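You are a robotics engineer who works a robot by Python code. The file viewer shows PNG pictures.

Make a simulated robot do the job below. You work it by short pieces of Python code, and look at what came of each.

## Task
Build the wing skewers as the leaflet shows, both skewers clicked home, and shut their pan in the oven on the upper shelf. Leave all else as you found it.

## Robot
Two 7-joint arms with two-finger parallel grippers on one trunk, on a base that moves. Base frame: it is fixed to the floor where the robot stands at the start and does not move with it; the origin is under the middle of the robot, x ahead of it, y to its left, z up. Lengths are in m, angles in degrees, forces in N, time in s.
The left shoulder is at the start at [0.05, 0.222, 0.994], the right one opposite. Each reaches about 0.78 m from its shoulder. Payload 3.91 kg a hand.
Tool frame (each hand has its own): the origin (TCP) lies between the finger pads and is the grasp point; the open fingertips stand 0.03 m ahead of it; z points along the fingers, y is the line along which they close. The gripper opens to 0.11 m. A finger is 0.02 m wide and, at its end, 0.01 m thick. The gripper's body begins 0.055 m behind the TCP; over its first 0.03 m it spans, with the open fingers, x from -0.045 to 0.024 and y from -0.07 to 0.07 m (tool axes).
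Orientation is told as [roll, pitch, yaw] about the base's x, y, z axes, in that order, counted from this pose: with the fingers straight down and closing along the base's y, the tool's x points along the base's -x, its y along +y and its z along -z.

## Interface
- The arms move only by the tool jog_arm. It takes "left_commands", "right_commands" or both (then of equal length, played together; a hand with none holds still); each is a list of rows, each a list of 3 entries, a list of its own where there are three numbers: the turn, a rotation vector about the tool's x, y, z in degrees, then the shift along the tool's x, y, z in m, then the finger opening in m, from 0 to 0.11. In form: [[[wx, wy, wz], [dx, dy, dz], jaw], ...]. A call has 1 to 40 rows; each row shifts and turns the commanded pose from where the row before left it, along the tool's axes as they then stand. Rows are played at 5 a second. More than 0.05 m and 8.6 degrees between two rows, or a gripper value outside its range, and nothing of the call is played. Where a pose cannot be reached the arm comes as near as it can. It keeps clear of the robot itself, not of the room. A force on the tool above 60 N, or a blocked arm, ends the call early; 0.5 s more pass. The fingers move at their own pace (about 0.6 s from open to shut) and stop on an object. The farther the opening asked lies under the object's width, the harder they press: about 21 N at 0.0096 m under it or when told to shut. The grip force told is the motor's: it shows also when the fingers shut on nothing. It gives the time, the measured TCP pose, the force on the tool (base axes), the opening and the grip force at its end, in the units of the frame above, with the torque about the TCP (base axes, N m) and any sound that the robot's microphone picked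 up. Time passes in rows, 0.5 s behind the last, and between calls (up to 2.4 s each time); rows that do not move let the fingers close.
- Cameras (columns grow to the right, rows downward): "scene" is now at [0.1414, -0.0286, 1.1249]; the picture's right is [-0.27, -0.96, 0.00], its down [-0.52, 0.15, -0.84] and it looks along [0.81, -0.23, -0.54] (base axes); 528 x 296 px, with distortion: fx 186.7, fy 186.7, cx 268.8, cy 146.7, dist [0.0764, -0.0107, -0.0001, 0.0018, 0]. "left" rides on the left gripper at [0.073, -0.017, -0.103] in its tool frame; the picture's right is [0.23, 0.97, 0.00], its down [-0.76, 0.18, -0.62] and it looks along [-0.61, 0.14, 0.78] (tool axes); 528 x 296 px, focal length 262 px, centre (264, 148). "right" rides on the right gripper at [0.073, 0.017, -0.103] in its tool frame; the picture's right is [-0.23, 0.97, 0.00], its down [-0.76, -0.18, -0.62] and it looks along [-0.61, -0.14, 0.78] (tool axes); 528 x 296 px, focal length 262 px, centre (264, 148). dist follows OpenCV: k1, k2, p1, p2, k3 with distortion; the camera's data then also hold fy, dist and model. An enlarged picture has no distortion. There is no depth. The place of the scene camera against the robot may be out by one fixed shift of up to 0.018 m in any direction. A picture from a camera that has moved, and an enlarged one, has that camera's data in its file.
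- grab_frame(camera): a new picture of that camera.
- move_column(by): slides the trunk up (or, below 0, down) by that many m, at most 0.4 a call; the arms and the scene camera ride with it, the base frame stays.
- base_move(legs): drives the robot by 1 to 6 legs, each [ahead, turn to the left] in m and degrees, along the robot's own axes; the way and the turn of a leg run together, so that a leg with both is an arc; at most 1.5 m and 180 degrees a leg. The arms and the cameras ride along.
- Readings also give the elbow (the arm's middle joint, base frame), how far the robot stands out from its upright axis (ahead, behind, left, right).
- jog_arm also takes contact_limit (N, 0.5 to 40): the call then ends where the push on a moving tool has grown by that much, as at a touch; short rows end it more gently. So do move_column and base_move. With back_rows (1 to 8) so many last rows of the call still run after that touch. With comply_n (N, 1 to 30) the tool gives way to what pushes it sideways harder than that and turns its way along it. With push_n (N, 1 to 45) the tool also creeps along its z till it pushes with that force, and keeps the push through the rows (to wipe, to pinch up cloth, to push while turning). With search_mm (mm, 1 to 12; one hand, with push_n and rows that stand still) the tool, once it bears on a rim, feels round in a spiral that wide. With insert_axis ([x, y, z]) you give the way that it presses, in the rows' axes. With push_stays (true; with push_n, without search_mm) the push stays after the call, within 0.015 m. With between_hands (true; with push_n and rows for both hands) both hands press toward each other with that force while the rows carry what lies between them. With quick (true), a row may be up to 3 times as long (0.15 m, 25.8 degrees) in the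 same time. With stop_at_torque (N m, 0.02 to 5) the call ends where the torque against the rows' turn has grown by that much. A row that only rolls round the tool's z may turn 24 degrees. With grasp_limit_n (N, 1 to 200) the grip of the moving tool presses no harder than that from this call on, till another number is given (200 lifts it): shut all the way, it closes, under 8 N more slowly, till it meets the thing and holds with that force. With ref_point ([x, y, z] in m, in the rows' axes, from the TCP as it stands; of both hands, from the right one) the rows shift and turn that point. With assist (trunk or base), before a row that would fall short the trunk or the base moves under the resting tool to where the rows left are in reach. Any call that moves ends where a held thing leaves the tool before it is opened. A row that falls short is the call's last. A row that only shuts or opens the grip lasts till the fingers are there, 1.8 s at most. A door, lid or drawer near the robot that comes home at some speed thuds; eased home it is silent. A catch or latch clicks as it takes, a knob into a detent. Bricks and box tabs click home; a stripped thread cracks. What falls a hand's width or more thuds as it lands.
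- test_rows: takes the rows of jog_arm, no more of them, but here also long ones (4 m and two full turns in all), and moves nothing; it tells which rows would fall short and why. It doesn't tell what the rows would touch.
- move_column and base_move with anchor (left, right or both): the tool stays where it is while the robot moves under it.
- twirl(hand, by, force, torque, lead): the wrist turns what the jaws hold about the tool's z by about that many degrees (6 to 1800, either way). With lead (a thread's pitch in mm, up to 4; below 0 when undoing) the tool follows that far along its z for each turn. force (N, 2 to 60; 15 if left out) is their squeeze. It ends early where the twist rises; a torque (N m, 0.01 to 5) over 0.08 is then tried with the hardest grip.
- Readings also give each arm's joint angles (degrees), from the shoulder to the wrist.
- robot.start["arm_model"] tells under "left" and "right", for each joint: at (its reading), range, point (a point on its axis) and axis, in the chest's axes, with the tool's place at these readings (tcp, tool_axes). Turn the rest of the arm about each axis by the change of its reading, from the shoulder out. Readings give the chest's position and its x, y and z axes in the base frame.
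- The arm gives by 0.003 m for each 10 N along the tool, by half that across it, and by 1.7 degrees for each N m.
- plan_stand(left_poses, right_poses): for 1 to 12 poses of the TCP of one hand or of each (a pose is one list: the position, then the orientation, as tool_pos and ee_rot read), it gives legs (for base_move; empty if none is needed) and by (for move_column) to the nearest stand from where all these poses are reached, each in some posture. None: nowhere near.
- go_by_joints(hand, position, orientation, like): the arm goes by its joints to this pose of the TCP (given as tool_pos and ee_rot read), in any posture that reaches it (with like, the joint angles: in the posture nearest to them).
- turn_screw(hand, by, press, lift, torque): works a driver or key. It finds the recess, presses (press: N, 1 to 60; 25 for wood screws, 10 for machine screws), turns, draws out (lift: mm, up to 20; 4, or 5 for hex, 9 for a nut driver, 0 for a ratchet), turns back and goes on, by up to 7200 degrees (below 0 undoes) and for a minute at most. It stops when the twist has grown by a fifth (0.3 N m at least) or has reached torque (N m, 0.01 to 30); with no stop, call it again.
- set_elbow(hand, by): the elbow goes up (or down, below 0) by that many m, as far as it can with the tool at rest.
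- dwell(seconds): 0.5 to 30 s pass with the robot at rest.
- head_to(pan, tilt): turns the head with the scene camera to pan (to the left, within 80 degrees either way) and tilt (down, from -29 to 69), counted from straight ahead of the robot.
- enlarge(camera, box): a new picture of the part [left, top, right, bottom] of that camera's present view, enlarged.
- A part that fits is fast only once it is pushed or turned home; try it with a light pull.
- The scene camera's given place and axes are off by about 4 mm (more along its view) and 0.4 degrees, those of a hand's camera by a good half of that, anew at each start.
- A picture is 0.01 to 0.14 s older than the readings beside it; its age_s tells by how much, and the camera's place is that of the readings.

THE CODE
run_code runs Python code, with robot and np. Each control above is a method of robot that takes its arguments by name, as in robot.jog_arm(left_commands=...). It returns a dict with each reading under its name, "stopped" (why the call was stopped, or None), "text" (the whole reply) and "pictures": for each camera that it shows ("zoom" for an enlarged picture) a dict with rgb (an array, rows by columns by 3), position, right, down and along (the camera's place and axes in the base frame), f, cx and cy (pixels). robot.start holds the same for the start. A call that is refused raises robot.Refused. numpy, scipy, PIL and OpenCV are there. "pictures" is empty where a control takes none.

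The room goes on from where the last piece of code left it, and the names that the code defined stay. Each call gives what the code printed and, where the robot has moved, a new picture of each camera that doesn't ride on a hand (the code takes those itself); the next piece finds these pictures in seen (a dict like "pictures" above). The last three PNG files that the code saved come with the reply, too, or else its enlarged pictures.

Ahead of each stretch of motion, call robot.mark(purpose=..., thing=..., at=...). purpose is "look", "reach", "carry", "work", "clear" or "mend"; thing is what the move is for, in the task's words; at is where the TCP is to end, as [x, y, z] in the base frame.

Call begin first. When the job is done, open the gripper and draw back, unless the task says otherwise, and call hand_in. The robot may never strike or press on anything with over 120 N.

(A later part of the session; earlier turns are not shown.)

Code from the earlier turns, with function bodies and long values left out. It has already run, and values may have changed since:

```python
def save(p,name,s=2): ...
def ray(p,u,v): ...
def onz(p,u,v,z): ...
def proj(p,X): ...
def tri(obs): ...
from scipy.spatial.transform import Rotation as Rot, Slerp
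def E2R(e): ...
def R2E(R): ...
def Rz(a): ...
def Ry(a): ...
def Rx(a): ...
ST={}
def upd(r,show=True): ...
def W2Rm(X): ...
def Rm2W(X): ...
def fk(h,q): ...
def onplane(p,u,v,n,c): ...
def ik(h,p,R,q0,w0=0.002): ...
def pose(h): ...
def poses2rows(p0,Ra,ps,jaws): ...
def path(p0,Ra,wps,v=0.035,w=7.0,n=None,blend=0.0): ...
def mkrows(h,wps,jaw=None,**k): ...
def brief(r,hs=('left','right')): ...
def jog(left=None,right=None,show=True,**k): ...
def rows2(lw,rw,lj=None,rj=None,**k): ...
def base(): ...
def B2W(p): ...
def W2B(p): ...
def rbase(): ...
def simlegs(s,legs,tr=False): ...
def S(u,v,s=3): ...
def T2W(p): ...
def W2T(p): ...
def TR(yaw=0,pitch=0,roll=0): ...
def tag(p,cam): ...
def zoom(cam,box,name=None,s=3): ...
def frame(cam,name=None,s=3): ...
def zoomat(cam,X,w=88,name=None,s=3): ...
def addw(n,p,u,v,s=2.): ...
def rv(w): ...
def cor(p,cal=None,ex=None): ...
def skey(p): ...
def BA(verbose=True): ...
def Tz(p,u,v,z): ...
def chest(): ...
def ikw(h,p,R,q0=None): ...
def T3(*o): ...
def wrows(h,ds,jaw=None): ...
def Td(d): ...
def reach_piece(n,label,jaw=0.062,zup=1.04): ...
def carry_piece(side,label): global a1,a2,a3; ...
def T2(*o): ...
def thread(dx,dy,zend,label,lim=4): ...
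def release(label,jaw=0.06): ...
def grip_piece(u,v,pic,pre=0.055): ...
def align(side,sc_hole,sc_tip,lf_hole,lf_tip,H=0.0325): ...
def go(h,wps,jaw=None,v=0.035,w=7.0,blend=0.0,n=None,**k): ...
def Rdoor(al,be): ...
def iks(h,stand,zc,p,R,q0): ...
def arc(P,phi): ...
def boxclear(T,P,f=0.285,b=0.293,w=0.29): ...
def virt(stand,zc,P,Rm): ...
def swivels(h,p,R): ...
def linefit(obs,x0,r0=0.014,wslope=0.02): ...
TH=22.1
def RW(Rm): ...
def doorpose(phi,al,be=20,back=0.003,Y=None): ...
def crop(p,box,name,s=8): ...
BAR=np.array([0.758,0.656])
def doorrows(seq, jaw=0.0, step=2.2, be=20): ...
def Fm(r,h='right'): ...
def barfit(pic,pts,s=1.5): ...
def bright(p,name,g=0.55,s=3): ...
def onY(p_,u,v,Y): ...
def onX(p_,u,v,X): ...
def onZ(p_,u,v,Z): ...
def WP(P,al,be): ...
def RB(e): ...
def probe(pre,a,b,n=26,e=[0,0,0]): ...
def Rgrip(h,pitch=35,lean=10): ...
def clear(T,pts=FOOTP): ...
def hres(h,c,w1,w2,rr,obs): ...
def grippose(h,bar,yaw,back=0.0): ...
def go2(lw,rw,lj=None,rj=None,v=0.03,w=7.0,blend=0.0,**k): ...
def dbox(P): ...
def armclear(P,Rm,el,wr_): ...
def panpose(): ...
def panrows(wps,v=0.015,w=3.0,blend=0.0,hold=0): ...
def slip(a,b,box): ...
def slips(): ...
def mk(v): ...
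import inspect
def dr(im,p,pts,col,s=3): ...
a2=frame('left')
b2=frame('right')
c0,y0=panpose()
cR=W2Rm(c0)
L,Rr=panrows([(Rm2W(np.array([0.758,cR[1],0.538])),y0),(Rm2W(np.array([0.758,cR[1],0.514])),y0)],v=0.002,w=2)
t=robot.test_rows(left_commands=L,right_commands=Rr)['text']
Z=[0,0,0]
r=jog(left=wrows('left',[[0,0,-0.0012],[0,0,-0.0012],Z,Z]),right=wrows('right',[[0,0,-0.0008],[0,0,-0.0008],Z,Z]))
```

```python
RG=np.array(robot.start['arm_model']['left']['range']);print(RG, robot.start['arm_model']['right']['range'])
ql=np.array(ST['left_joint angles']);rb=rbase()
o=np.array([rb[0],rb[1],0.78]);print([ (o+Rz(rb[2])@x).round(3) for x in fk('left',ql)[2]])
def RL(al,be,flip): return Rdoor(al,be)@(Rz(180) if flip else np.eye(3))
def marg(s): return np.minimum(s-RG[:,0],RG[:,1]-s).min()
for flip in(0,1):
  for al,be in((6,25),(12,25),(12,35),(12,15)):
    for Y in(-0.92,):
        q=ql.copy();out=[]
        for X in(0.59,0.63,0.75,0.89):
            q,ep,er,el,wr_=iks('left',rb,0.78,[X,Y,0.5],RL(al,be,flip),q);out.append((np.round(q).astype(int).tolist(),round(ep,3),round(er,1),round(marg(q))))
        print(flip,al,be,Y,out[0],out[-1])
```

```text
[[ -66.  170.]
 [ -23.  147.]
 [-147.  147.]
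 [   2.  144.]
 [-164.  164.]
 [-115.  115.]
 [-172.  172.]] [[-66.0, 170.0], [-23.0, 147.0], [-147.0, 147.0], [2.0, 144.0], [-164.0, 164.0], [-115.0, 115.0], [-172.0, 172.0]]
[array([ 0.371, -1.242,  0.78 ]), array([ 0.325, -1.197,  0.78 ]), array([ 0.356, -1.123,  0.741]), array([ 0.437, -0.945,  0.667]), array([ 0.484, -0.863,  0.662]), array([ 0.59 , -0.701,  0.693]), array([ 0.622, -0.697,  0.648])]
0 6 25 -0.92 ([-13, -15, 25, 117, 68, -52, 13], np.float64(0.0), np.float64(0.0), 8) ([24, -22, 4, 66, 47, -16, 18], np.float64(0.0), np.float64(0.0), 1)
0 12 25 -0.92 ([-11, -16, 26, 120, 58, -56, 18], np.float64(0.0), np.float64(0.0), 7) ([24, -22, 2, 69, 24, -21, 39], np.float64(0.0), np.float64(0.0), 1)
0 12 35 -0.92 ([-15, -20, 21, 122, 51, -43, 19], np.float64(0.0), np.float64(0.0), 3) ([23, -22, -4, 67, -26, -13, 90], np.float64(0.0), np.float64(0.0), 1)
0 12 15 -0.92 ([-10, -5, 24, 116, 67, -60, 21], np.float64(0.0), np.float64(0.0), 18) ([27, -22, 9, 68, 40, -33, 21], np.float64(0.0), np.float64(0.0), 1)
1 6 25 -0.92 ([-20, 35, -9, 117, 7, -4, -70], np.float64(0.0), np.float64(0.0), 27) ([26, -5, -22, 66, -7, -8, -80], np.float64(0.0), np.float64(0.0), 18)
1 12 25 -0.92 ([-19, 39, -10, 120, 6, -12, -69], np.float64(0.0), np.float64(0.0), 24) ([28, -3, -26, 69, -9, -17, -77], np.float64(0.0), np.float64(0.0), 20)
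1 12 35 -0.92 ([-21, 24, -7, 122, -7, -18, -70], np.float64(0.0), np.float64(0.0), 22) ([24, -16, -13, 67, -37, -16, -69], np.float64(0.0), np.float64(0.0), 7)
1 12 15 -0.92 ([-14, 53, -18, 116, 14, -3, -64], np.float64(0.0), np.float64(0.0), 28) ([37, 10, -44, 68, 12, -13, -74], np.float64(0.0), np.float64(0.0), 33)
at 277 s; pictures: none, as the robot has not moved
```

```python
def dposeL(phi,al,be,Y,back=0.0):
    b=arc(BAR,phi);Rm=RL(al,be,1);return np.array([b[0],Y,b[1]])-Rm[:,2]*back,Rm
for Y in(-0.85,-0.78,-0.70):
  for be in(0,10,20):
    q=np.array([-14,53,-18,116,14,-3,-64.]);ms=[];qs=[]
    for phi,al,back in((63,17,0.10),(63,17,0),(54,22,0),(45,27,0),(32,28,0),(20,30,0),(10,30,0),(0,30,0),(0,30,0.08)):
        q,ep,er,el,wr_=iks('left',rb,0.78,*dposeL(phi,al,be,Y,back),q);ms.append((round(marg(q)),round(float(ep),3)));qs.append((np.round(q).astype(int).tolist(),el.round(2).tolist(),wr_.round(2).tolist()))
    print(Y,be,ms)
    if be in(10,20):
        for k in(0,1,3,7): print('     ',qs[k])
```

```text
-0.85 0 [(42, 0.0), (54, 0.0), (54, 0.0), (47, 0.0), (37, 0.0), (36, 0.0), (42, 0.0), (53, 0.0), (42, 0.0)]
-0.85 10 [(33, 0.0), (52, 0.0), (40, 0.0), (29, 0.0), (30, 0.0), (29, 0.0), (35, 0.0), (40, 0.0), (32, 0.0)]
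      ([-33, 64, -18, 66, 12, 60, -60], [0.09, -1.05, 0.65], [0.13, -0.9, 0.41])
      ([-14, 56, -27, 65, 3, 49, -55], [0.14, -1.05, 0.61], [0.22, -0.88, 0.38])
      ([-37, 81, -5, 104, 17, 18, -51], [0.11, -1.0, 0.73], [0.29, -0.88, 0.55])
      ([50, 39, -39, 98, -124, 54, 89], [0.33, -0.93, 0.64], [0.6, -0.88, 0.75])
-0.85 20 [(23, 0.0), (46, 0.0), (33, 0.0), (24, 0.0), (24, 0.0), (23, 0.0), (29, 0.0), (41, 0.0), (25, 0.0)]
      ([-43, 62, -13, 77, 26, 51, -74], [0.08, -1.08, 0.66], [0.14, -0.95, 0.41])
      ([-20, 55, -24, 72, 17, 41, -68], [0.12, -1.06, 0.61], [0.23, -0.92, 0.38])
      ([-42, 71, 4, 110, 26, 6, -68], [0.09, -1.04, 0.69], [0.3, -0.92, 0.54])
      ([47, 35, -36, 103, 38, -59, -81], [0.34, -0.95, 0.62], [0.6, -0.92, 0.75])
-0.78 0 [(6, 0.001), (17, 0.0), (59, 0.0), (65, 0.0), (55, 0.0), (54, 0.0), (60, 0.0), (66, 0.0), (60, 0.0)]
-0.78 10 [(43, 0.0), (40, 0.0), (63, 0.0), (57, 0.0), (46, 0.0), (45, 0.0), (51, 0.0), (62, 0.0), (48, 0.0)]
      ([-10, 61, -29, 45, 3, 69, -48], [0.14, -1.03, 0.63], [0.13, -0.83, 0.41])
      ([6, 52, -35, 42, -5, 60, -45], [0.19, -1.01, 0.59], [0.22, -0.81, 0.38])
      ([1, 79, -35, 87, -3, 27, -29], [0.13, -0.98, 0.71], [0.29, -0.81, 0.55])
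      ([68, 46, -60, 81, -102, 40, 78], [0.33, -0.91, 0.7], [0.6, -0.81, 0.75])
-0.78 20 [(39, 0.0), (52, 0.0), (51, 0.0), (49, 0.0), (39, 0.0), (38, 0.0), (44, 0.0), (56, 0.0), (39, 0.0)]
      ([-27, 60, -16, 62, 13, 54, -59], [0.11, -1.06, 0.64], [0.14, -0.88, 0.41])
      ([-4, 52, -27, 54, 3, 47, -53], [0.16, -1.03, 0.59], [0.23, -0.85, 0.38])
      ([-16, 77, -19, 95, 12, 13, -47], [0.12, -1.0, 0.7], [0.3, -0.85, 0.54])
      ([51, 35, -35, 88, 48, -53, -94], [0.35, -0.94, 0.64], [0.6, -0.85, 0.75])
-0.7 0 [(6, 0.014), (6, 0.013), (6, 0.001), (47, 0.0), (61, 0.0), (62, 0.0), (55, 0.0), (37, 0.0), (54, 0.0)]
-0.7 10 [(6, 0.005), (6, 0.007), (38, 0.0), (61, 0.0), (69, 0.0), (68, 0.0), (67, 0.0), (53, 0.0), (71, 0.0)]
      ([21, 50, -31, 8, -20, 81, -41], [0.23, -0.98, 0.6], [0.13, -0.77, 0.43])
      ([30, 42, -40, 8, -18, 69, -41], [0.28, -0.97, 0.59], [0.23, -0.76, 0.4])
      ([24, 68, -45, 63, -22, 42, -15], [0.17, -0.96, 0.67], [0.29, -0.73, 0.55])
      ([78, 40, -70, 55, -75, 39, 49], [0.36, -0.9, 0.73], [0.6, -0.73, 0.75])
-0.7 20 [(29, 0.0), (6, 0.002), (52, 0.0), (71, 0.0), (60, 0.0), (59, 0.0), (66, 0.0), (63, 0.0), (58, 0.0)]
      ([4, 55, -31, 31, 0, 67, -46], [0.17, -1.01, 0.6], [0.14, -0.8, 0.41])
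      ([27, 41, -36, 8, -12, 67, -45], [0.28, -0.98, 0.58], [0.23, -0.77, 0.39])
      ([16, 72, -42, 73, -11, 25, -23], [0.16, -0.97, 0.68], [0.3, -0.76, 0.54])
      ([76, 42, -70, 65, -100, 32, 75], [0.35, -0.9, 0.73], [0.6, -0.76, 0.75])
at 277 s; pictures: none, as the robot has not moved
```

```python
pr,Rr_=pose('right')
robot.mark(purpose='clear',thing='pan',at=(pr-Rr_[:,2]*0.04).tolist())
J=0.0165
rows=[[Z,Z,J]]*2+[[Z,[0,0,-d],J] for d in(0.002,0.004,0.006,0.008,0.008,0.007,0.005)]
t=robot.test_rows(left_commands=rows,right_commands=rows)['text'];assert 'every row is in reach' in t,t
r=jog(left=rows[:2],right=rows[:2]);print(Fm(r,'left'),Fm(r,'right'))
assert r['left_width']>0.014 and r['right_width']>0.014
r=jog(left=rows[2:],right=rows[2:],contact_limit=7)
p=frame('scene','s.png',3);a2=frame('left');b2=frame('right');save(np.hstack([a2['rgb'],b2['rgb']]),'b.png',1.5)
```

```text
t 278.7 stopped None base [0.9386, -1.1168, 67.8] chest [0.9409, -1.1167, 0.7798]
  left [0.9139, -0.3738, 0.5401] [-12.1, -34.4, 49.5] F [0.4, 0.7, 0.6] T [0.03, 0.01, 0.03] w 0.0166 g 0.2 q [61.7, 19.4, -7.6, 37.4, 43.8, -75.9, -34.0] elb [0.7622, -0.7098, 0.6647]
  right [1.0813, -0.5568, 0.5385] [11.6, -34.2, 36.4] F [-0.6, 0.7, -0.6] T [-0.02, -0.02, -0.02] w 0.0167 g 0.1 q [55.7, -17.2, -50.8, 57.8, 1.5, -88.7, 77.8] elb [1.1618, -0.8949, 0.633]
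  >> left_mean force: [-0.27, 0.13, -0.89]
  >> right_mean force: [0.11, -0.29, -0.63]
  >> left joints allow a turn about the tool's z of: [140.0, -220.0]
  >> right joints allow a turn about the tool's z of: [30.0, -280.0]
[-0.2  0.2 -0.9] [-0.  -0.3 -0.6]
t 280.9 stopped None base [0.9386, -1.1168, 67.8] chest [0.9409, -1.1167, 0.7798]
  left [0.8925, -0.3845, 0.5684] [-12.1, -34.3, 49.5] F [-0.5, 1.0, 0.3] T [0.0, 0.03, -0.04] w 0.0166 g 0.1 q [58.8, 22.6, -6.4, 48.1, 44.8, -82.9, -30.3] elb [0.7459, -0.714, 0.6535]
  right [1.069, -0.5757, 0.5711] [11.6, -34.2, 36.4] F [0.5, -0.2, 0.1] T [0.04, 0.01, 0.01] w 0.0167 g 0.0 q [55.6, -17.3, -50.5, 65.4, 1.2, -96.3, 77.7] elb [1.1578, -0.899, 0.6314]
  >> left joints allow a turn about the tool's z of: [140.0, -230.0]
  >> right joints allow a turn about the tool's z of: [20.0, -280.0]
at 281 s; pictures: scene, s.png, b.png
```

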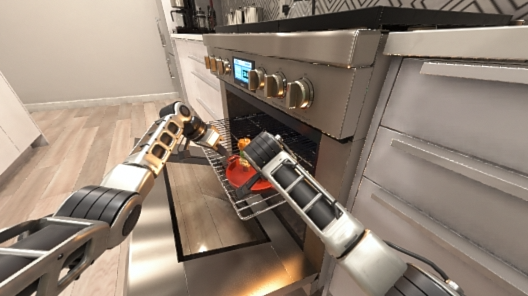

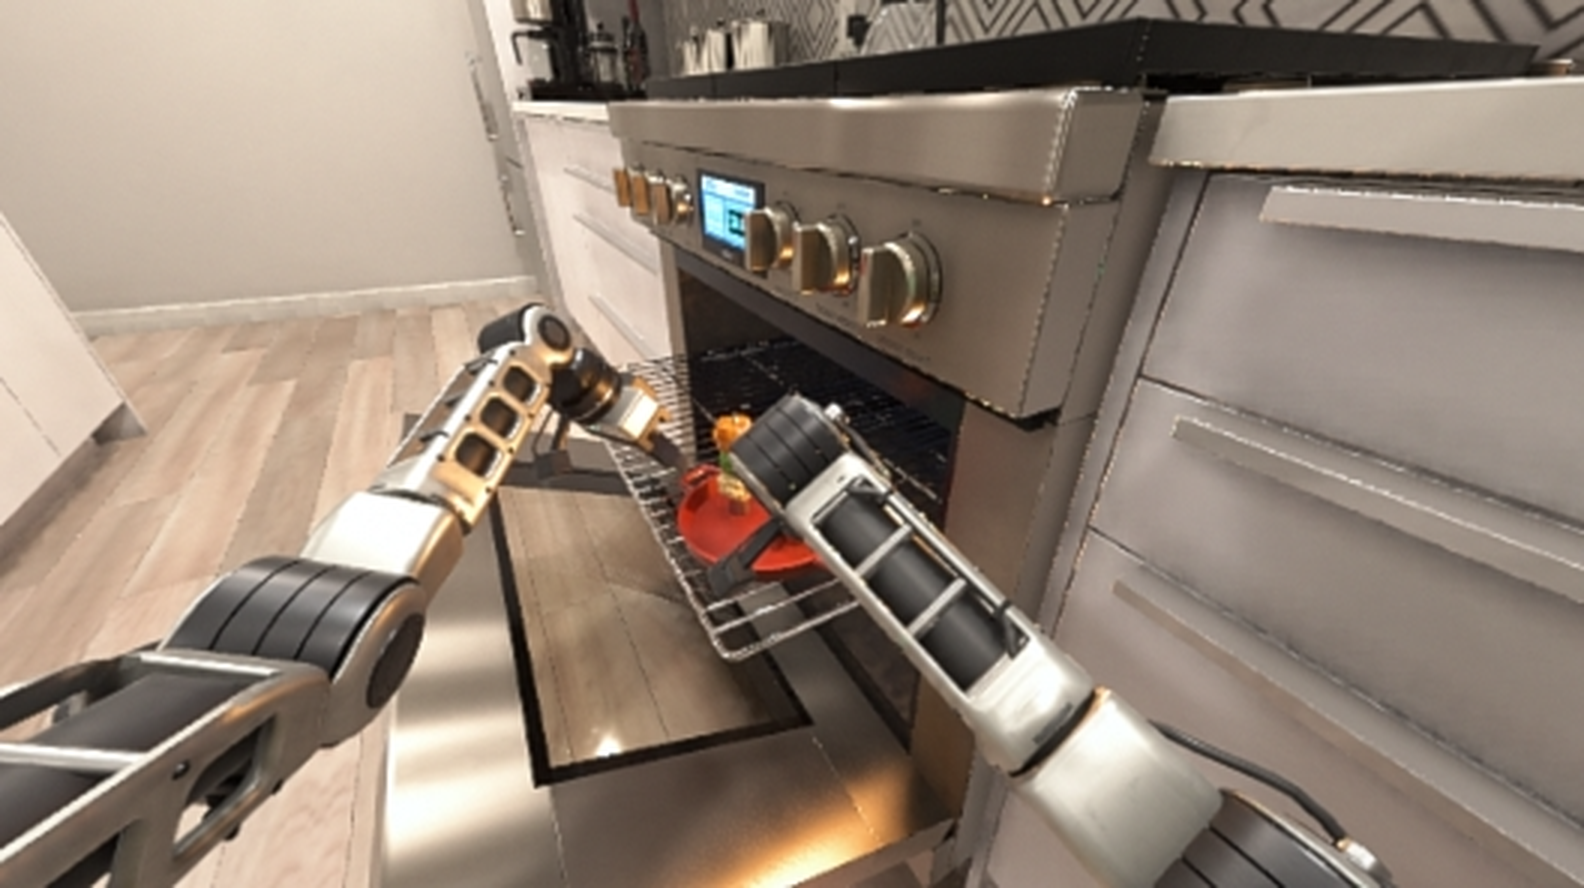

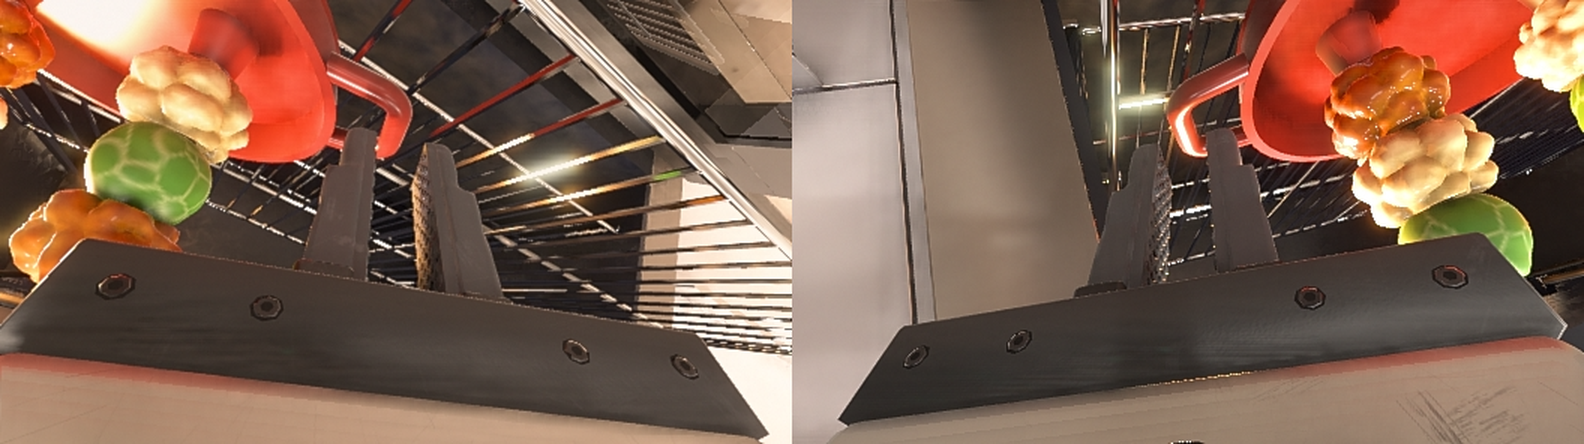

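```python
def RRm(h): 
    p,R=pose(h);return W2Rm(p),Rz(-TH)@R
def Wp(P,Rm): return Rm2W(np.array(P,float)),RW(Rm)
def simarm(h,wps,every=2,**k):
    p0,Ra=pose(h);ps=path(p0,Ra,wps,**k);q=np.array(ST[h+'_joint angles']);rb=rbase()
    for i,(p_,R_) in enumerate(ps):
        P=W2Rm(p_);Rm=Rz(-TH)@R_;q,ep,er,el,wr_=iks(h,rb,ST['chest position'][2],P,Rm,q)
        if i%every==0 or i==len(ps)-1: print(h,i,P.round(3),np.round(q).astype(int),round(ep,3),'m',round(marg(q)),'el',el.round(2),'wr',wr_.round(2),'cam',(P+Rm@[0.073,0,-0.103]).round(2),np.round(armclear(P,Rm,el,wr_),2))
print(RRm('right')[0],RRm('left')[0],ST['stands out'])
R1=Wp([0.755,-1.06,0.565],Rz(16)@Rgrip('right',42,8));R2=Wp([0.755,-1.185,0.47],Rz(10)@Rgrip('right',45,5))
simarm('right',[R1,R2],blend=0.03)
RS=RL(8,18,1);GS=np.array([0.637,-0.875,0.498])
pl,Rl=RRm('left')
Rmid=Slerp([0,1],Rot.from_matrix(np.array([Rl,RS])))(0.12).as_matrix()
L1=Wp([0.575,-0.71,0.585],Rmid);L2=Wp(GS-RS[:,2]*0.07,RS)
simarm('left',[L1,L2],blend=0.03)
L,Rr=rows2([L1,L2],[R1,R2],0.035,0.0165,blend=0.03);print(len(L),robot.test_rows(left_commands=L,right_commands=Rr)['text'])
```

```text
[ 0.7739 -0.9356  0.5711] [ 0.6823 -0.692   0.5684] [0.686, 0.293, 0.445, 0.293]
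right 0 [ 0.772 -0.95   0.57 ] [  54  -15  -51   71    0 -100   78] 0.0 m 8 el [ 0.74 -1.27  0.62] wr [ 0.68 -1.01  0.72] cam [ 0.66 -1.    0.61] [0.06 0.04 0.06 0.06]
right 2 [ 0.763 -1.01   0.567] [  47   -8  -56   89   -4 -110   82] 0.0 m 5 el [ 0.75 -1.31  0.59] wr [ 0.66 -1.07  0.71] cam [ 0.65 -1.05  0.6 ] [0.08 0.08 0.08 0.05]
right 4 [ 0.755 -1.072  0.554] [  30   -8  -51  104  -25 -114   72] 0.0 m 1 el [ 0.71 -1.35  0.53] wr [ 0.64 -1.12  0.69] cam [ 0.64 -1.11  0.58] [0.1  0.14 0.12 0.09]
right 6 [ 0.755 -1.125  0.516] [  21   -2  -54  112  -30 -114   74] 0.0 m 1 el [ 0.71 -1.41  0.51] wr [ 0.63 -1.17  0.65] cam [ 0.63 -1.16  0.54] [0.11 0.16 0.12 0.1 ]
right 8 [ 0.755 -1.174  0.479] [  13    6  -57  117  -33 -112   79] 0.0 m 3 el [ 0.71 -1.46  0.49] wr [ 0.63 -1.21  0.61] cam [ 0.63 -1.2   0.5 ] [0.11 0.19 0.12 0.1 ]
right 9 [ 0.755 -1.185  0.47 ] [  12    7  -57  118  -34 -112   80] 0.0 m 3 el [ 0.71 -1.47  0.49] wr [ 0.62 -1.22  0.6 ] cam [ 0.63 -1.21  0.49] [0.12 0.19 0.12 0.1 ]
left 0 [ 0.668 -0.694  0.571] [ 56  24  -6  53  45 -84 -30] 0.0 m 31 el [ 0.41 -0.94  0.64] wr [ 0.56 -0.71  0.72] cam [ 0.55 -0.73  0.61] [0.13 0.15 0.17 0.31]
left 2 [ 0.606 -0.705  0.58 ] [ 44  31   0  72  50 -88 -33] 0.0 m 27 el [ 0.35 -0.95  0.61] wr [ 0.49 -0.73  0.73] cam [ 0.49 -0.74  0.62] [0.18 0.22 0.23 0.37]
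left 4 [ 0.575 -0.724  0.579] [ 32  34   5  86  52 -85 -39] 0.0 m 30 el [ 0.31 -0.97  0.58] wr [ 0.45 -0.77  0.72] cam [ 0.45 -0.75  0.61] [0.22 0.25 0.27 0.42]
left 6 [ 0.574 -0.75   0.568] [ 22  34   7  97  51 -77 -46] 0.0 m 38 el [ 0.28 -1.    0.56] wr [ 0.45 -0.81  0.7 ] cam [ 0.45 -0.77  0.59] [0.23 0.27 0.28 0.46]
left 8 [ 0.574 -0.776  0.558] [ 12  33   8 106  50 -67 -55] 0.0 m 38 el [ 0.26 -1.03  0.54] wr [ 0.44 -0.84  0.67] cam [ 0.45 -0.79  0.57] [0.23 0.28 0.3  0.49]
left 10 [ 0.573 -0.802  0.547] [  3  32   9 112  49 -57 -66] 0.0 m 32 el [ 0.23 -1.06  0.53] wr [ 0.43 -0.88  0.64] cam [ 0.45 -0.8   0.56] [0.24 0.3  0.32 0.52]
left 12 [ 0.573 -0.828  0.536] [ -6  32   8 115  51 -44 -80] 0.0 m 29 el [ 0.21 -1.09  0.53] wr [ 0.42 -0.91  0.61] cam [ 0.45 -0.82  0.55] [0.25 0.32 0.34 0.54]
left 14 [ 0.572 -0.854  0.525] [-13  35   5 116  57 -30 -95] 0.0 m 28 el [ 0.18 -1.1   0.54] wr [ 0.41 -0.93  0.58] cam [ 0.45 -0.83  0.54] [0.26 0.34 0.36 0.57]
left 16 [ 0.571 -0.88   0.514] [ -18   47   -5  115   64   -9 -108] 0.0 m 29 el [ 0.14 -1.08  0.58] wr [ 0.4  -0.95  0.55] cam [ 0.45 -0.85  0.53] [0.28 0.37 0.38 0.59]
left 18 [ 0.571 -0.897  0.507] [ -16   56  -15  114   61    5 -108] 0.0 m 30 el [ 0.13 -1.05  0.61] wr [ 0.39 -0.96  0.53] cam [ 0.45 -0.86  0.52] [0.3  0.38 0.39 0.59]
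19 every row is in reach
at 281 s; pictures: scene
```

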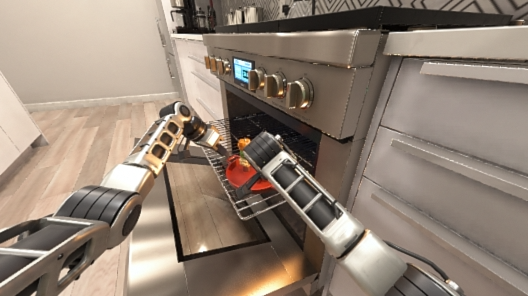

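```python
R1=Wp([0.75,-1.05,0.565],Rz(26)@Rgrip('right',45,8));R2=Wp([0.735,-1.165,0.465],Rz(32)@Rgrip('right',45,5))
simarm('right',[R1,R2],blend=0.03)
RS=RL(15,18,1);GS=np.array([0.633,-0.86,0.498])
Rmid=Slerp([0,1],Rot.from_matrix(np.array([Rl,RS])))(0.15).as_matrix()
L1=Wp([0.575,-0.71,0.585],Rmid);L2=Wp(GS-RS[:,2]*0.03-[0.03,0,0],RS)
L,Rr=rows2([L1,L2],[R1,R2],0.0165,0.0165,blend=0.03);t=robot.test_rows(left_commands=L,right_commands=Rr)['text'];print(t);assert 'every row is in reach' in t
robot.mark(purpose='clear',thing='pan',at=R2[0].tolist())
r=go2([L1],[R1],0.0165,0.0165,v=0.022,w=4)
for h in('left','right'): print(h,RRm(h)[0],W2Rm(ST[h+'_elbow']))
p=frame('scene','s.png',3);a2=frame('left');b2=frame('right');save(np.hstack([a2['rgb'],b2['rgb']]),'b.png',1.5)
```

```text
right 0 [ 0.771 -0.949  0.57 ] [ 53 -15 -52  72   0 -99  78] 0.0 m 8 el [ 0.74 -1.28  0.62] wr [ 0.68 -1.01  0.72] cam [ 0.66 -1.    0.61] [0.06 0.04 0.06 0.06]
right 2 [ 0.759 -1.006  0.567] [  46   -7  -57   92   -4 -107   79] 0.0 m 8 el [ 0.76 -1.31  0.58] wr [ 0.65 -1.08  0.71] cam [ 0.65 -1.06  0.6 ] [0.08 0.09 0.07 0.04]
right 4 [ 0.748 -1.063  0.552] [  40    2  -63  107   -8 -111   80] 0.0 m 4 el [ 0.78 -1.36  0.56] wr [ 0.64 -1.14  0.69] cam [ 0.64 -1.12  0.57] [0.1  0.14 0.05 0.03]
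right 6 [ 0.742 -1.111  0.512] [  33   10  -68  116  -10 -109   82] 0.0 m 6 el [ 0.78 -1.41  0.54] wr [ 0.63 -1.19  0.65] cam [ 0.63 -1.17  0.53] [0.11 0.17 0.05 0.02]
right 8 [ 0.736 -1.155  0.474] [  27   18  -72  121  -14 -105   84] 0.0 m 10 el [ 0.79 -1.46  0.53] wr [ 0.63 -1.24  0.61] cam [ 0.63 -1.22  0.5 ] [0.11 0.19 0.04 0.01]
right 9 [ 0.735 -1.165  0.465] [  26   20  -74  122  -15 -104   85] 0.0 m 11 el [ 0.79 -1.47  0.52] wr [ 0.63 -1.25  0.6 ] cam [ 0.63 -1.23  0.49] [0.11 0.19 0.04 0.01]
every row is in reach
t 282.7 stopped None base [0.9386, -1.1168, 67.8] chest [0.9406, -1.1168, 0.7798]
  left [0.8002, -0.4402, 0.5857] [5.1, -39.7, 30.5] F [-0.3, -0.3, 0.1] T [-0.01, -0.01, -0.02] w 0.0166 g 0.0 q [37.6, 35.2, 2.9, 79.9, 53.3, -87.7, -38.6] elb [0.6566, -0.7684, 0.5998]
  right [1.0888, -0.6922, 0.5631] [11.7, -44.6, 39.8] F [0.1, 0.4, -0.7] T [0.02, 0.01, -0.04] w 0.0167 g 0.0 q [43.4, -0.3, -63.5, 104.3, -5.7, -110.9, 81.4] elb [1.2271, -0.9512, 0.5685]
  >> left joints allow a turn about the tool's z of: [140.0, -280.0]
  >> right joints allow a turn about the tool's z of: [0.0, -320.0]
left [ 0.5758 -0.7089  0.5857] [ 0.3193 -0.959   0.5998]
right [ 0.7484 -1.051   0.5631] [ 0.7791 -1.343   0.5685]
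at 283 s; pictures: scene, s.png, b.png
```

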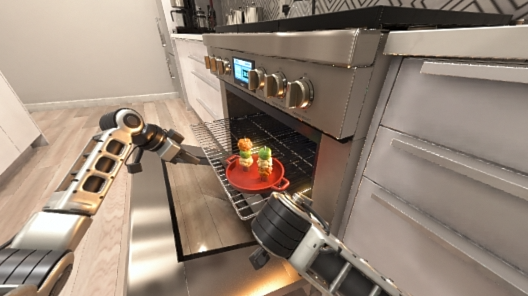

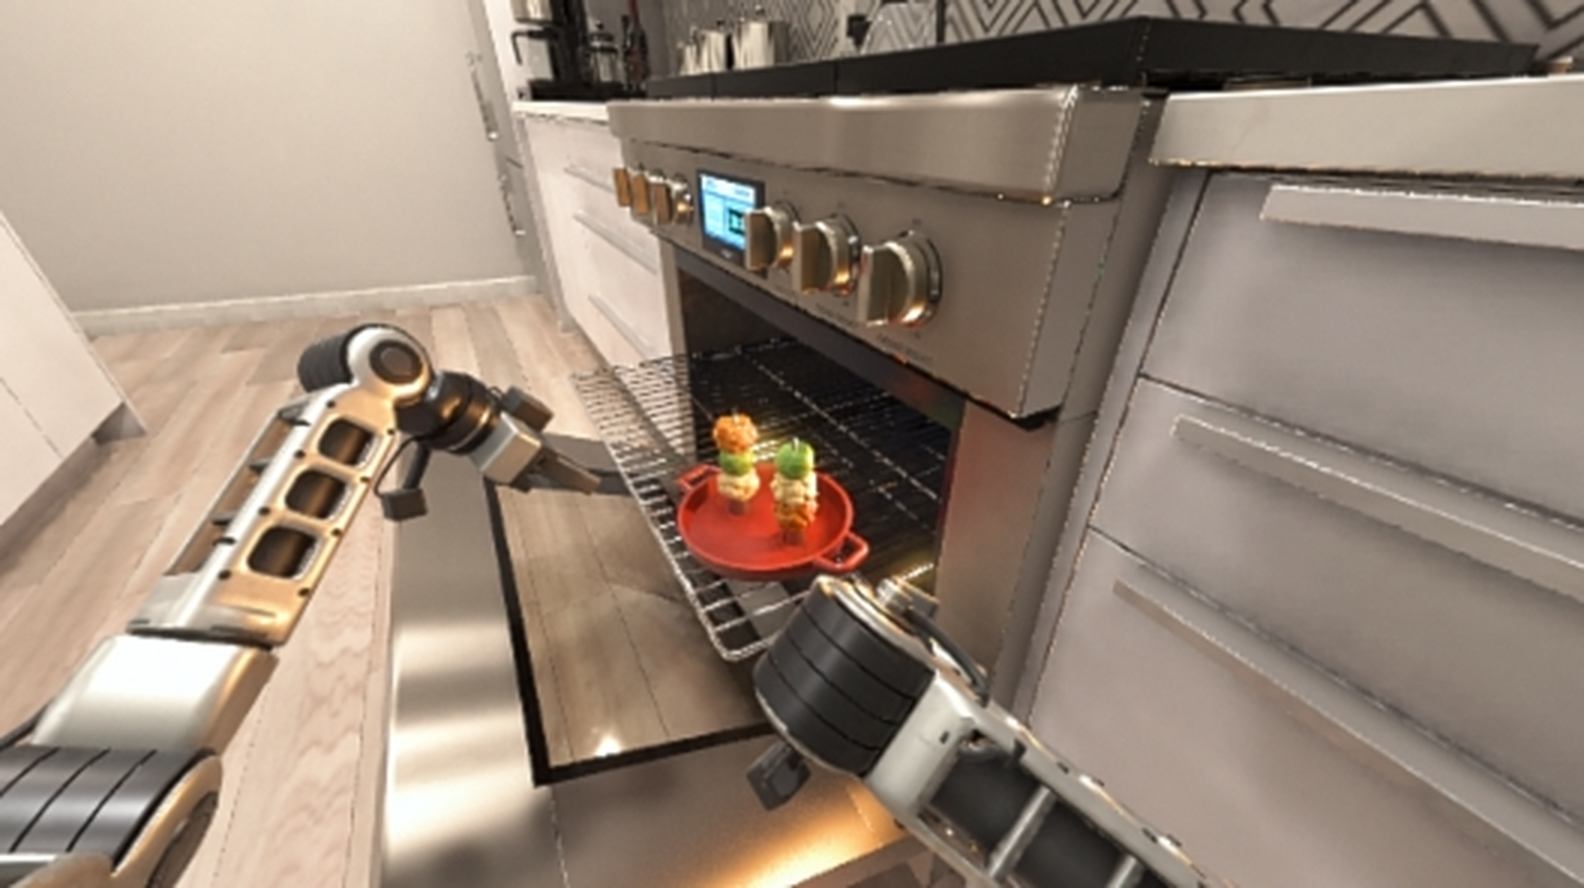

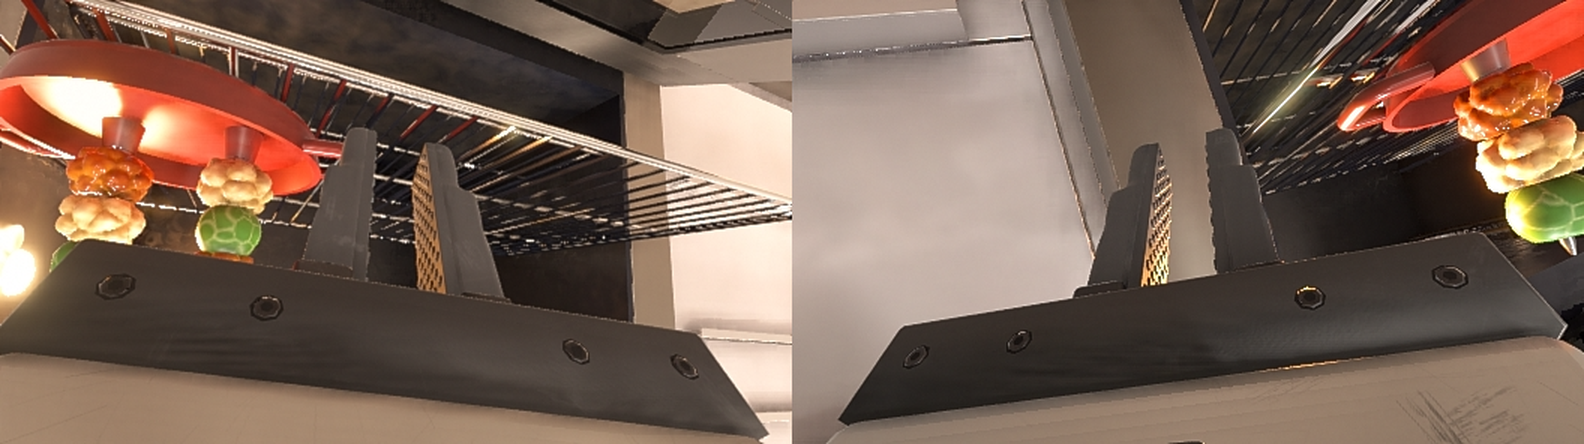

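```python
R2=Wp([0.715,-1.168,0.46],Rz(22)@Rgrip('right',45,5))
simarm('right',[R2])
robot.mark(purpose='reach',thing='upper shelf',at=L2[0].tolist())
r=go2([L2],[R2],0.0,0.0165,v=0.025,w=6)
for h in('left','right'): print(h,RRm(h)[0],W2Rm(ST[h+'_elbow']))
p=frame('scene','s.png',3);a3=frame('left','b.png',3)
```

```text
right 0 [ 0.746 -1.06   0.555] [  42    1  -64  106   -7 -112   82] 0.0 m 3 el [ 0.78 -1.35  0.56] wr [ 0.63 -1.14  0.69] cam [ 0.63 -1.12  0.58] [0.11 0.14 0.05 0.03]
right 2 [ 0.735 -1.099  0.521] [  36    5  -69  112  -10 -113   86] 0.0 m 2 el [ 0.78 -1.38  0.54] wr [ 0.62 -1.17  0.65] cam [ 0.62 -1.15  0.54] [0.12 0.17 0.05 0.03]
right 4 [ 0.723 -1.141  0.484] [  30   10  -74  116  -15 -114   90] 0.0 m 1 el [ 0.77 -1.42  0.53] wr [ 0.6  -1.21  0.62] cam [ 0.61 -1.19  0.51] [0.13 0.21 0.06 0.03]
right 6 [ 0.715 -1.168  0.46 ] [  27   13  -77  118  -18 -113   94] 0.0 m 2 el [ 0.77 -1.44  0.52] wr [ 0.59 -1.23  0.59] cam [ 0.6  -1.22  0.48] [0.14 0.22 0.06 0.03]
Traceback (most recent call last):
  File "code118", line 4, in <module>
    r=go2([L2],[R2],0.0,0.0165,v=0.025,w=6)
  File "code93", line 4, in go2
    t=robot.test_rows(left_commands=L,right_commands=Rr)['text'];assert 'every row is in reach' in t,t
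                                                                        ^^^^^^^^^^^^^^^^^^^^^^^^^^^^
AssertionError: right hand would fall short: row 18 (row 18: the arm would meet the robot's body; short by 0.003 m and 0.0 degrees; no clear posture reaches the last pose from here; it does with the base -0.1 m ahead and 0.0 to the left; it does with the tool turned by [-8.0, -7.0, -11.0] degrees about the base axes; with assist the robot looks for a place from which the rows are in reach)
at 283 s; pictures: scene
```

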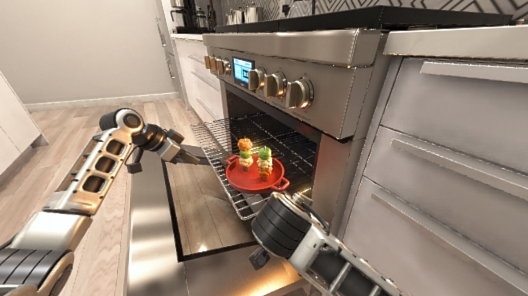

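```python
R2=Wp([0.735,-1.163,0.465],Rz(28)@Rgrip('right',45,5))
r=go2([L2],[R2],0.0,0.0165,v=0.025,w=6)
for h in('left','right'): print(h,RRm(h)[0],W2Rm(ST[h+'_elbow']))
p=frame('scene','s.png',3);a3=frame('left','b.png',3)
```

```text
t 286.8 stopped None base [0.9386, -1.1168, 67.8] chest [0.9404, -1.1163, 0.78]
  left [0.8614, -0.5895, 0.5029] [75.4, 4.6, -50.2] F [-0.3, 0.0, -0.8] T [0.01, -0.01, 0.0] w 0.0 g 16.6 q [-15.2, 44.6, -2.7, 112.4, 74.6, -16.8, -128.8] elb [0.5472, -0.9418, 0.5679]
  right [1.1191, -0.7981, 0.465] [6.8, -44.5, 45.5] F [0.1, -0.3, 0.1] T [0.04, 0.01, -0.01] w 0.0167 g 0.0 q [40.2, 19.3, -85.6, 119.9, -3.3, -108.8, 100.8] elb [1.3094, -1.012, 0.5592]
  >> left joints allow a turn about the tool's z of: [210.0, -210.0]
  >> right joints allow a turn about the tool's z of: [0.0, -20.0]
left [ 0.5763 -0.8703  0.5029] [ 0.1527 -1.0785  0.5679]
right [ 0.7366 -1.1605  0.465 ] [ 0.8325 -1.4303  0.5592]
at 287 s; pictures: scene, s.png, b.png
```

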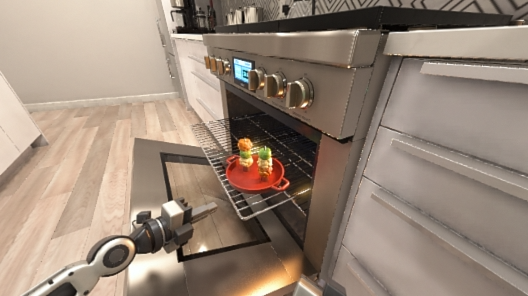

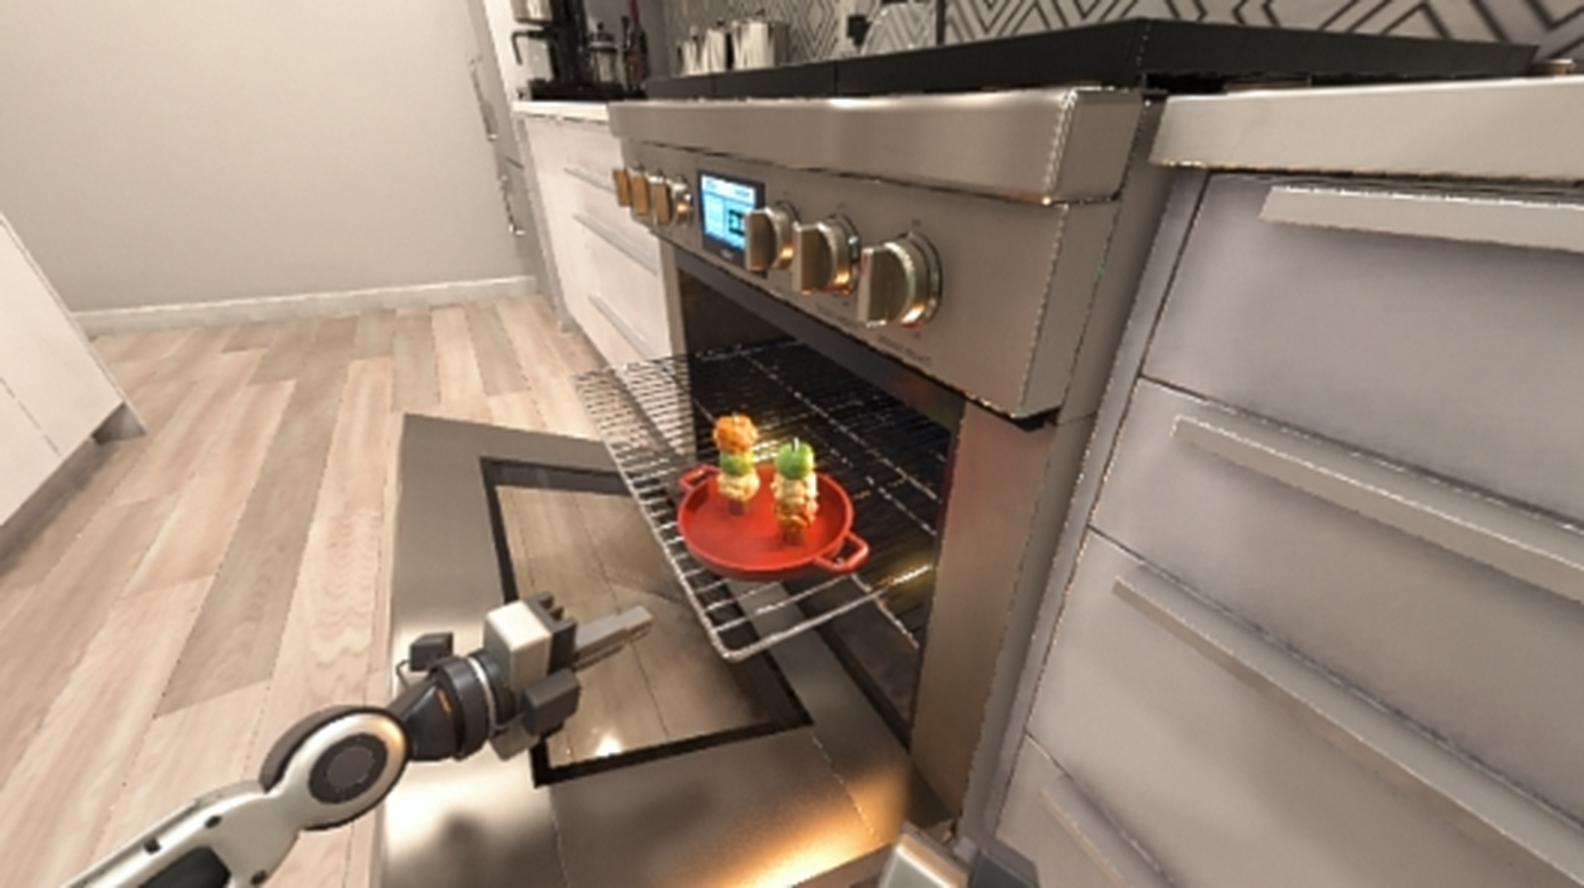

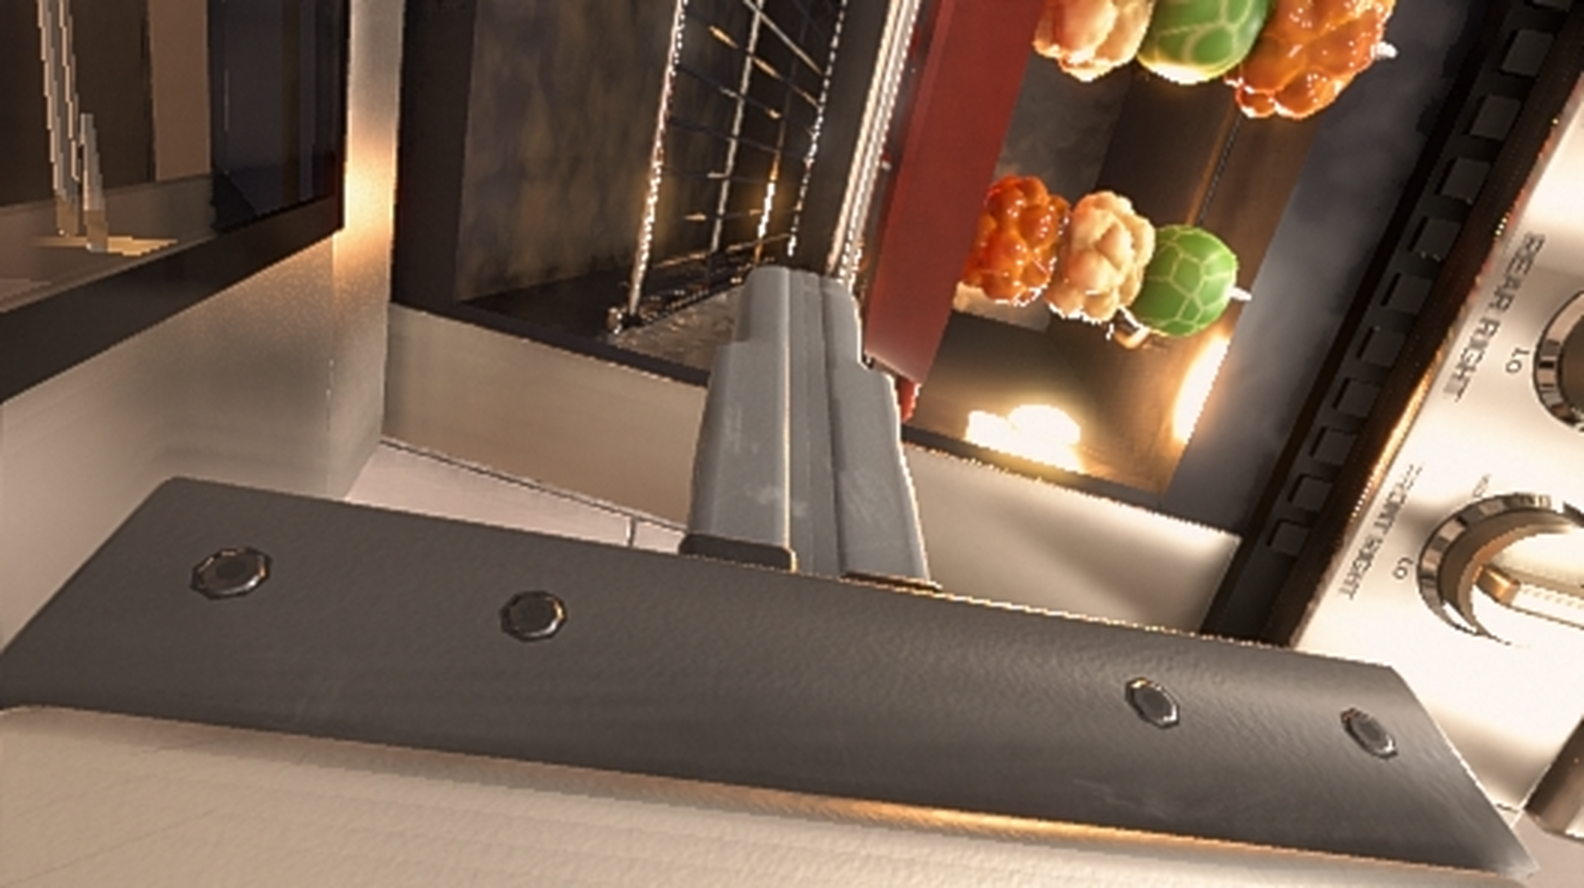

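```python
print('handles',onX(p,1178,428,0.875),onX(p,1580,590,0.875),onX(p,1118,588,0.875))
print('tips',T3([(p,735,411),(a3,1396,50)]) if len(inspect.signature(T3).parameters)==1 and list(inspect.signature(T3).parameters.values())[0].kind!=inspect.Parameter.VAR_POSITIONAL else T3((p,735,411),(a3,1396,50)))
print('bar',onX(a3,900,20,0.635),onX(a3,847,250,0.635),'pan bottom',onX(a3,905,150,0.67))
print('cavity top',onX(a3,1170,490,0.868),onX(a3,1300,175,0.868))
P,Rm=RRm('left');print('tip',P+Rm[:,2]*0.03)
```

```text
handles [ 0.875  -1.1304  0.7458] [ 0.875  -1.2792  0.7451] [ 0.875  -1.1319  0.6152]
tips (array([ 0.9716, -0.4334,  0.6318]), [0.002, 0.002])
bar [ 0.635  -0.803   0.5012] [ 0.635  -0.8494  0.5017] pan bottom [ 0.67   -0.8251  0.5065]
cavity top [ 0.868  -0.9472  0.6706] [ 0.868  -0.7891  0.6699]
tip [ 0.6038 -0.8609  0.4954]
at 287 s; pictures: none, as the robot has not moved
```

```python
robot.mark(purpose='clear',thing='pan',at=pose('right')[0].tolist())
r=upd(robot.set_elbow(hand='right',by=-0.05),False);brief(r,['right']);print(W2Rm(ST['right_elbow']))
P,Rm=RRm('left')
simarm('left',[Wp(P+[0.275,0,0.004],RS)],every=3)
robot.mark(purpose='work',thing='upper shelf',at=Rm2W(P+[0.275,0,0.004]).tolist())
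ds=[[0.006,0,0.002],[0.008,0,0.002],[0.006,0,0],[0.004,0,0],[0.004,0,0],[0.004,0,0],[0.006,0,0],[0.009,0,0]]+[[0.012,0,0]]*7+[[0.009,0,0],[0.006,0,0],[0.003,0,0]]
rows=wrows('left',[Rm2W(np.array(d,float)) for d in ds]);print(np.sum(ds,0))
t=robot.test_rows(left_commands=rows+wrows('left',[Rm2W(np.array([0.013,0,0]))]*10))['text'];assert 'every row is in reach' in t,t
r=jog(left=rows,contact_limit=18);print(Fm(r,'left'),RRm('left')[0],W2Rm(ST['left_elbow']))
p=frame('scene','s.png',3);a4=frame('left','b.png',3)
```

```text
t 287.2 stopped None base [0.9386, -1.1168, 67.8] chest [0.9404, -1.1163, 0.78]
  right [1.1191, -0.798, 0.465] [6.8, -44.4, 45.6] F [-0.1, 0.0, -0.1] T [0.0, 0.0, 0.0] w 0.0167 g 0.0 q [40.2, 19.3, -85.5, 119.8, -3.3, -108.9, 100.8] elb [1.3094, -1.012, 0.5592]
  >> right hand out of reach, approached as far as the arm can: row 1
[ 0.8325 -1.4303  0.5592]
left 0 [ 0.59  -0.87   0.503] [ -11   41   -4  111   68  -20 -126] 0.0 m 33 el [ 0.17 -1.08  0.55] wr [ 0.42 -0.93  0.55] cam [ 0.47 -0.83  0.54] [0.28 0.35 0.36 0.57]
left 3 [ 0.682 -0.87   0.505] [   4   25  -10  103   50  -29 -119] 0.0 m 41 el [ 0.27 -1.08  0.51] wr [ 0.51 -0.93  0.55] cam [ 0.57 -0.83  0.54] [0.21 0.27 0.29 0.5 ]
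left 6 [ 0.778 -0.87   0.506] [  18   12  -15   88   40  -30 -119] 0.0 m 35 el [ 0.36 -1.08  0.51] wr [ 0.6  -0.93  0.55] cam [ 0.66 -0.83  0.54] [0.12 0.21 0.22 0.42]
left 9 [ 0.851 -0.87   0.507] [  29    4  -18   72   37  -26 -120] 0.0 m 27 el [ 0.43 -1.07  0.53] wr [ 0.68 -0.93  0.55] cam [ 0.73 -0.83  0.54] [0.06 0.14 0.15 0.35]
[0.149 0.    0.004]
t 293.8 stopped None base [0.9386, -1.1169, 67.8] chest [0.9403, -1.1164, 0.7801]
  left [0.9967, -0.5343, 0.5102] [75.2, 4.5, -50.2] F [-4.3, -1.9, 0.9] T [0.02, 0.02, 0.0] w 0.0 g 16.5 q [10.5, 20.1, -13.0, 98.8, 43.6, -30.7, -115.8] elb [0.6924, -0.8833, 0.5064]
  >> left joints allow a turn about the tool's z of: [230.0, -50.0]
[-4.7 -0.1  0.9] [ 0.7225 -0.87    0.5102] [ 0.3092 -1.0789  0.5064]
at 294 s; pictures: scene, s.png, b.png
```

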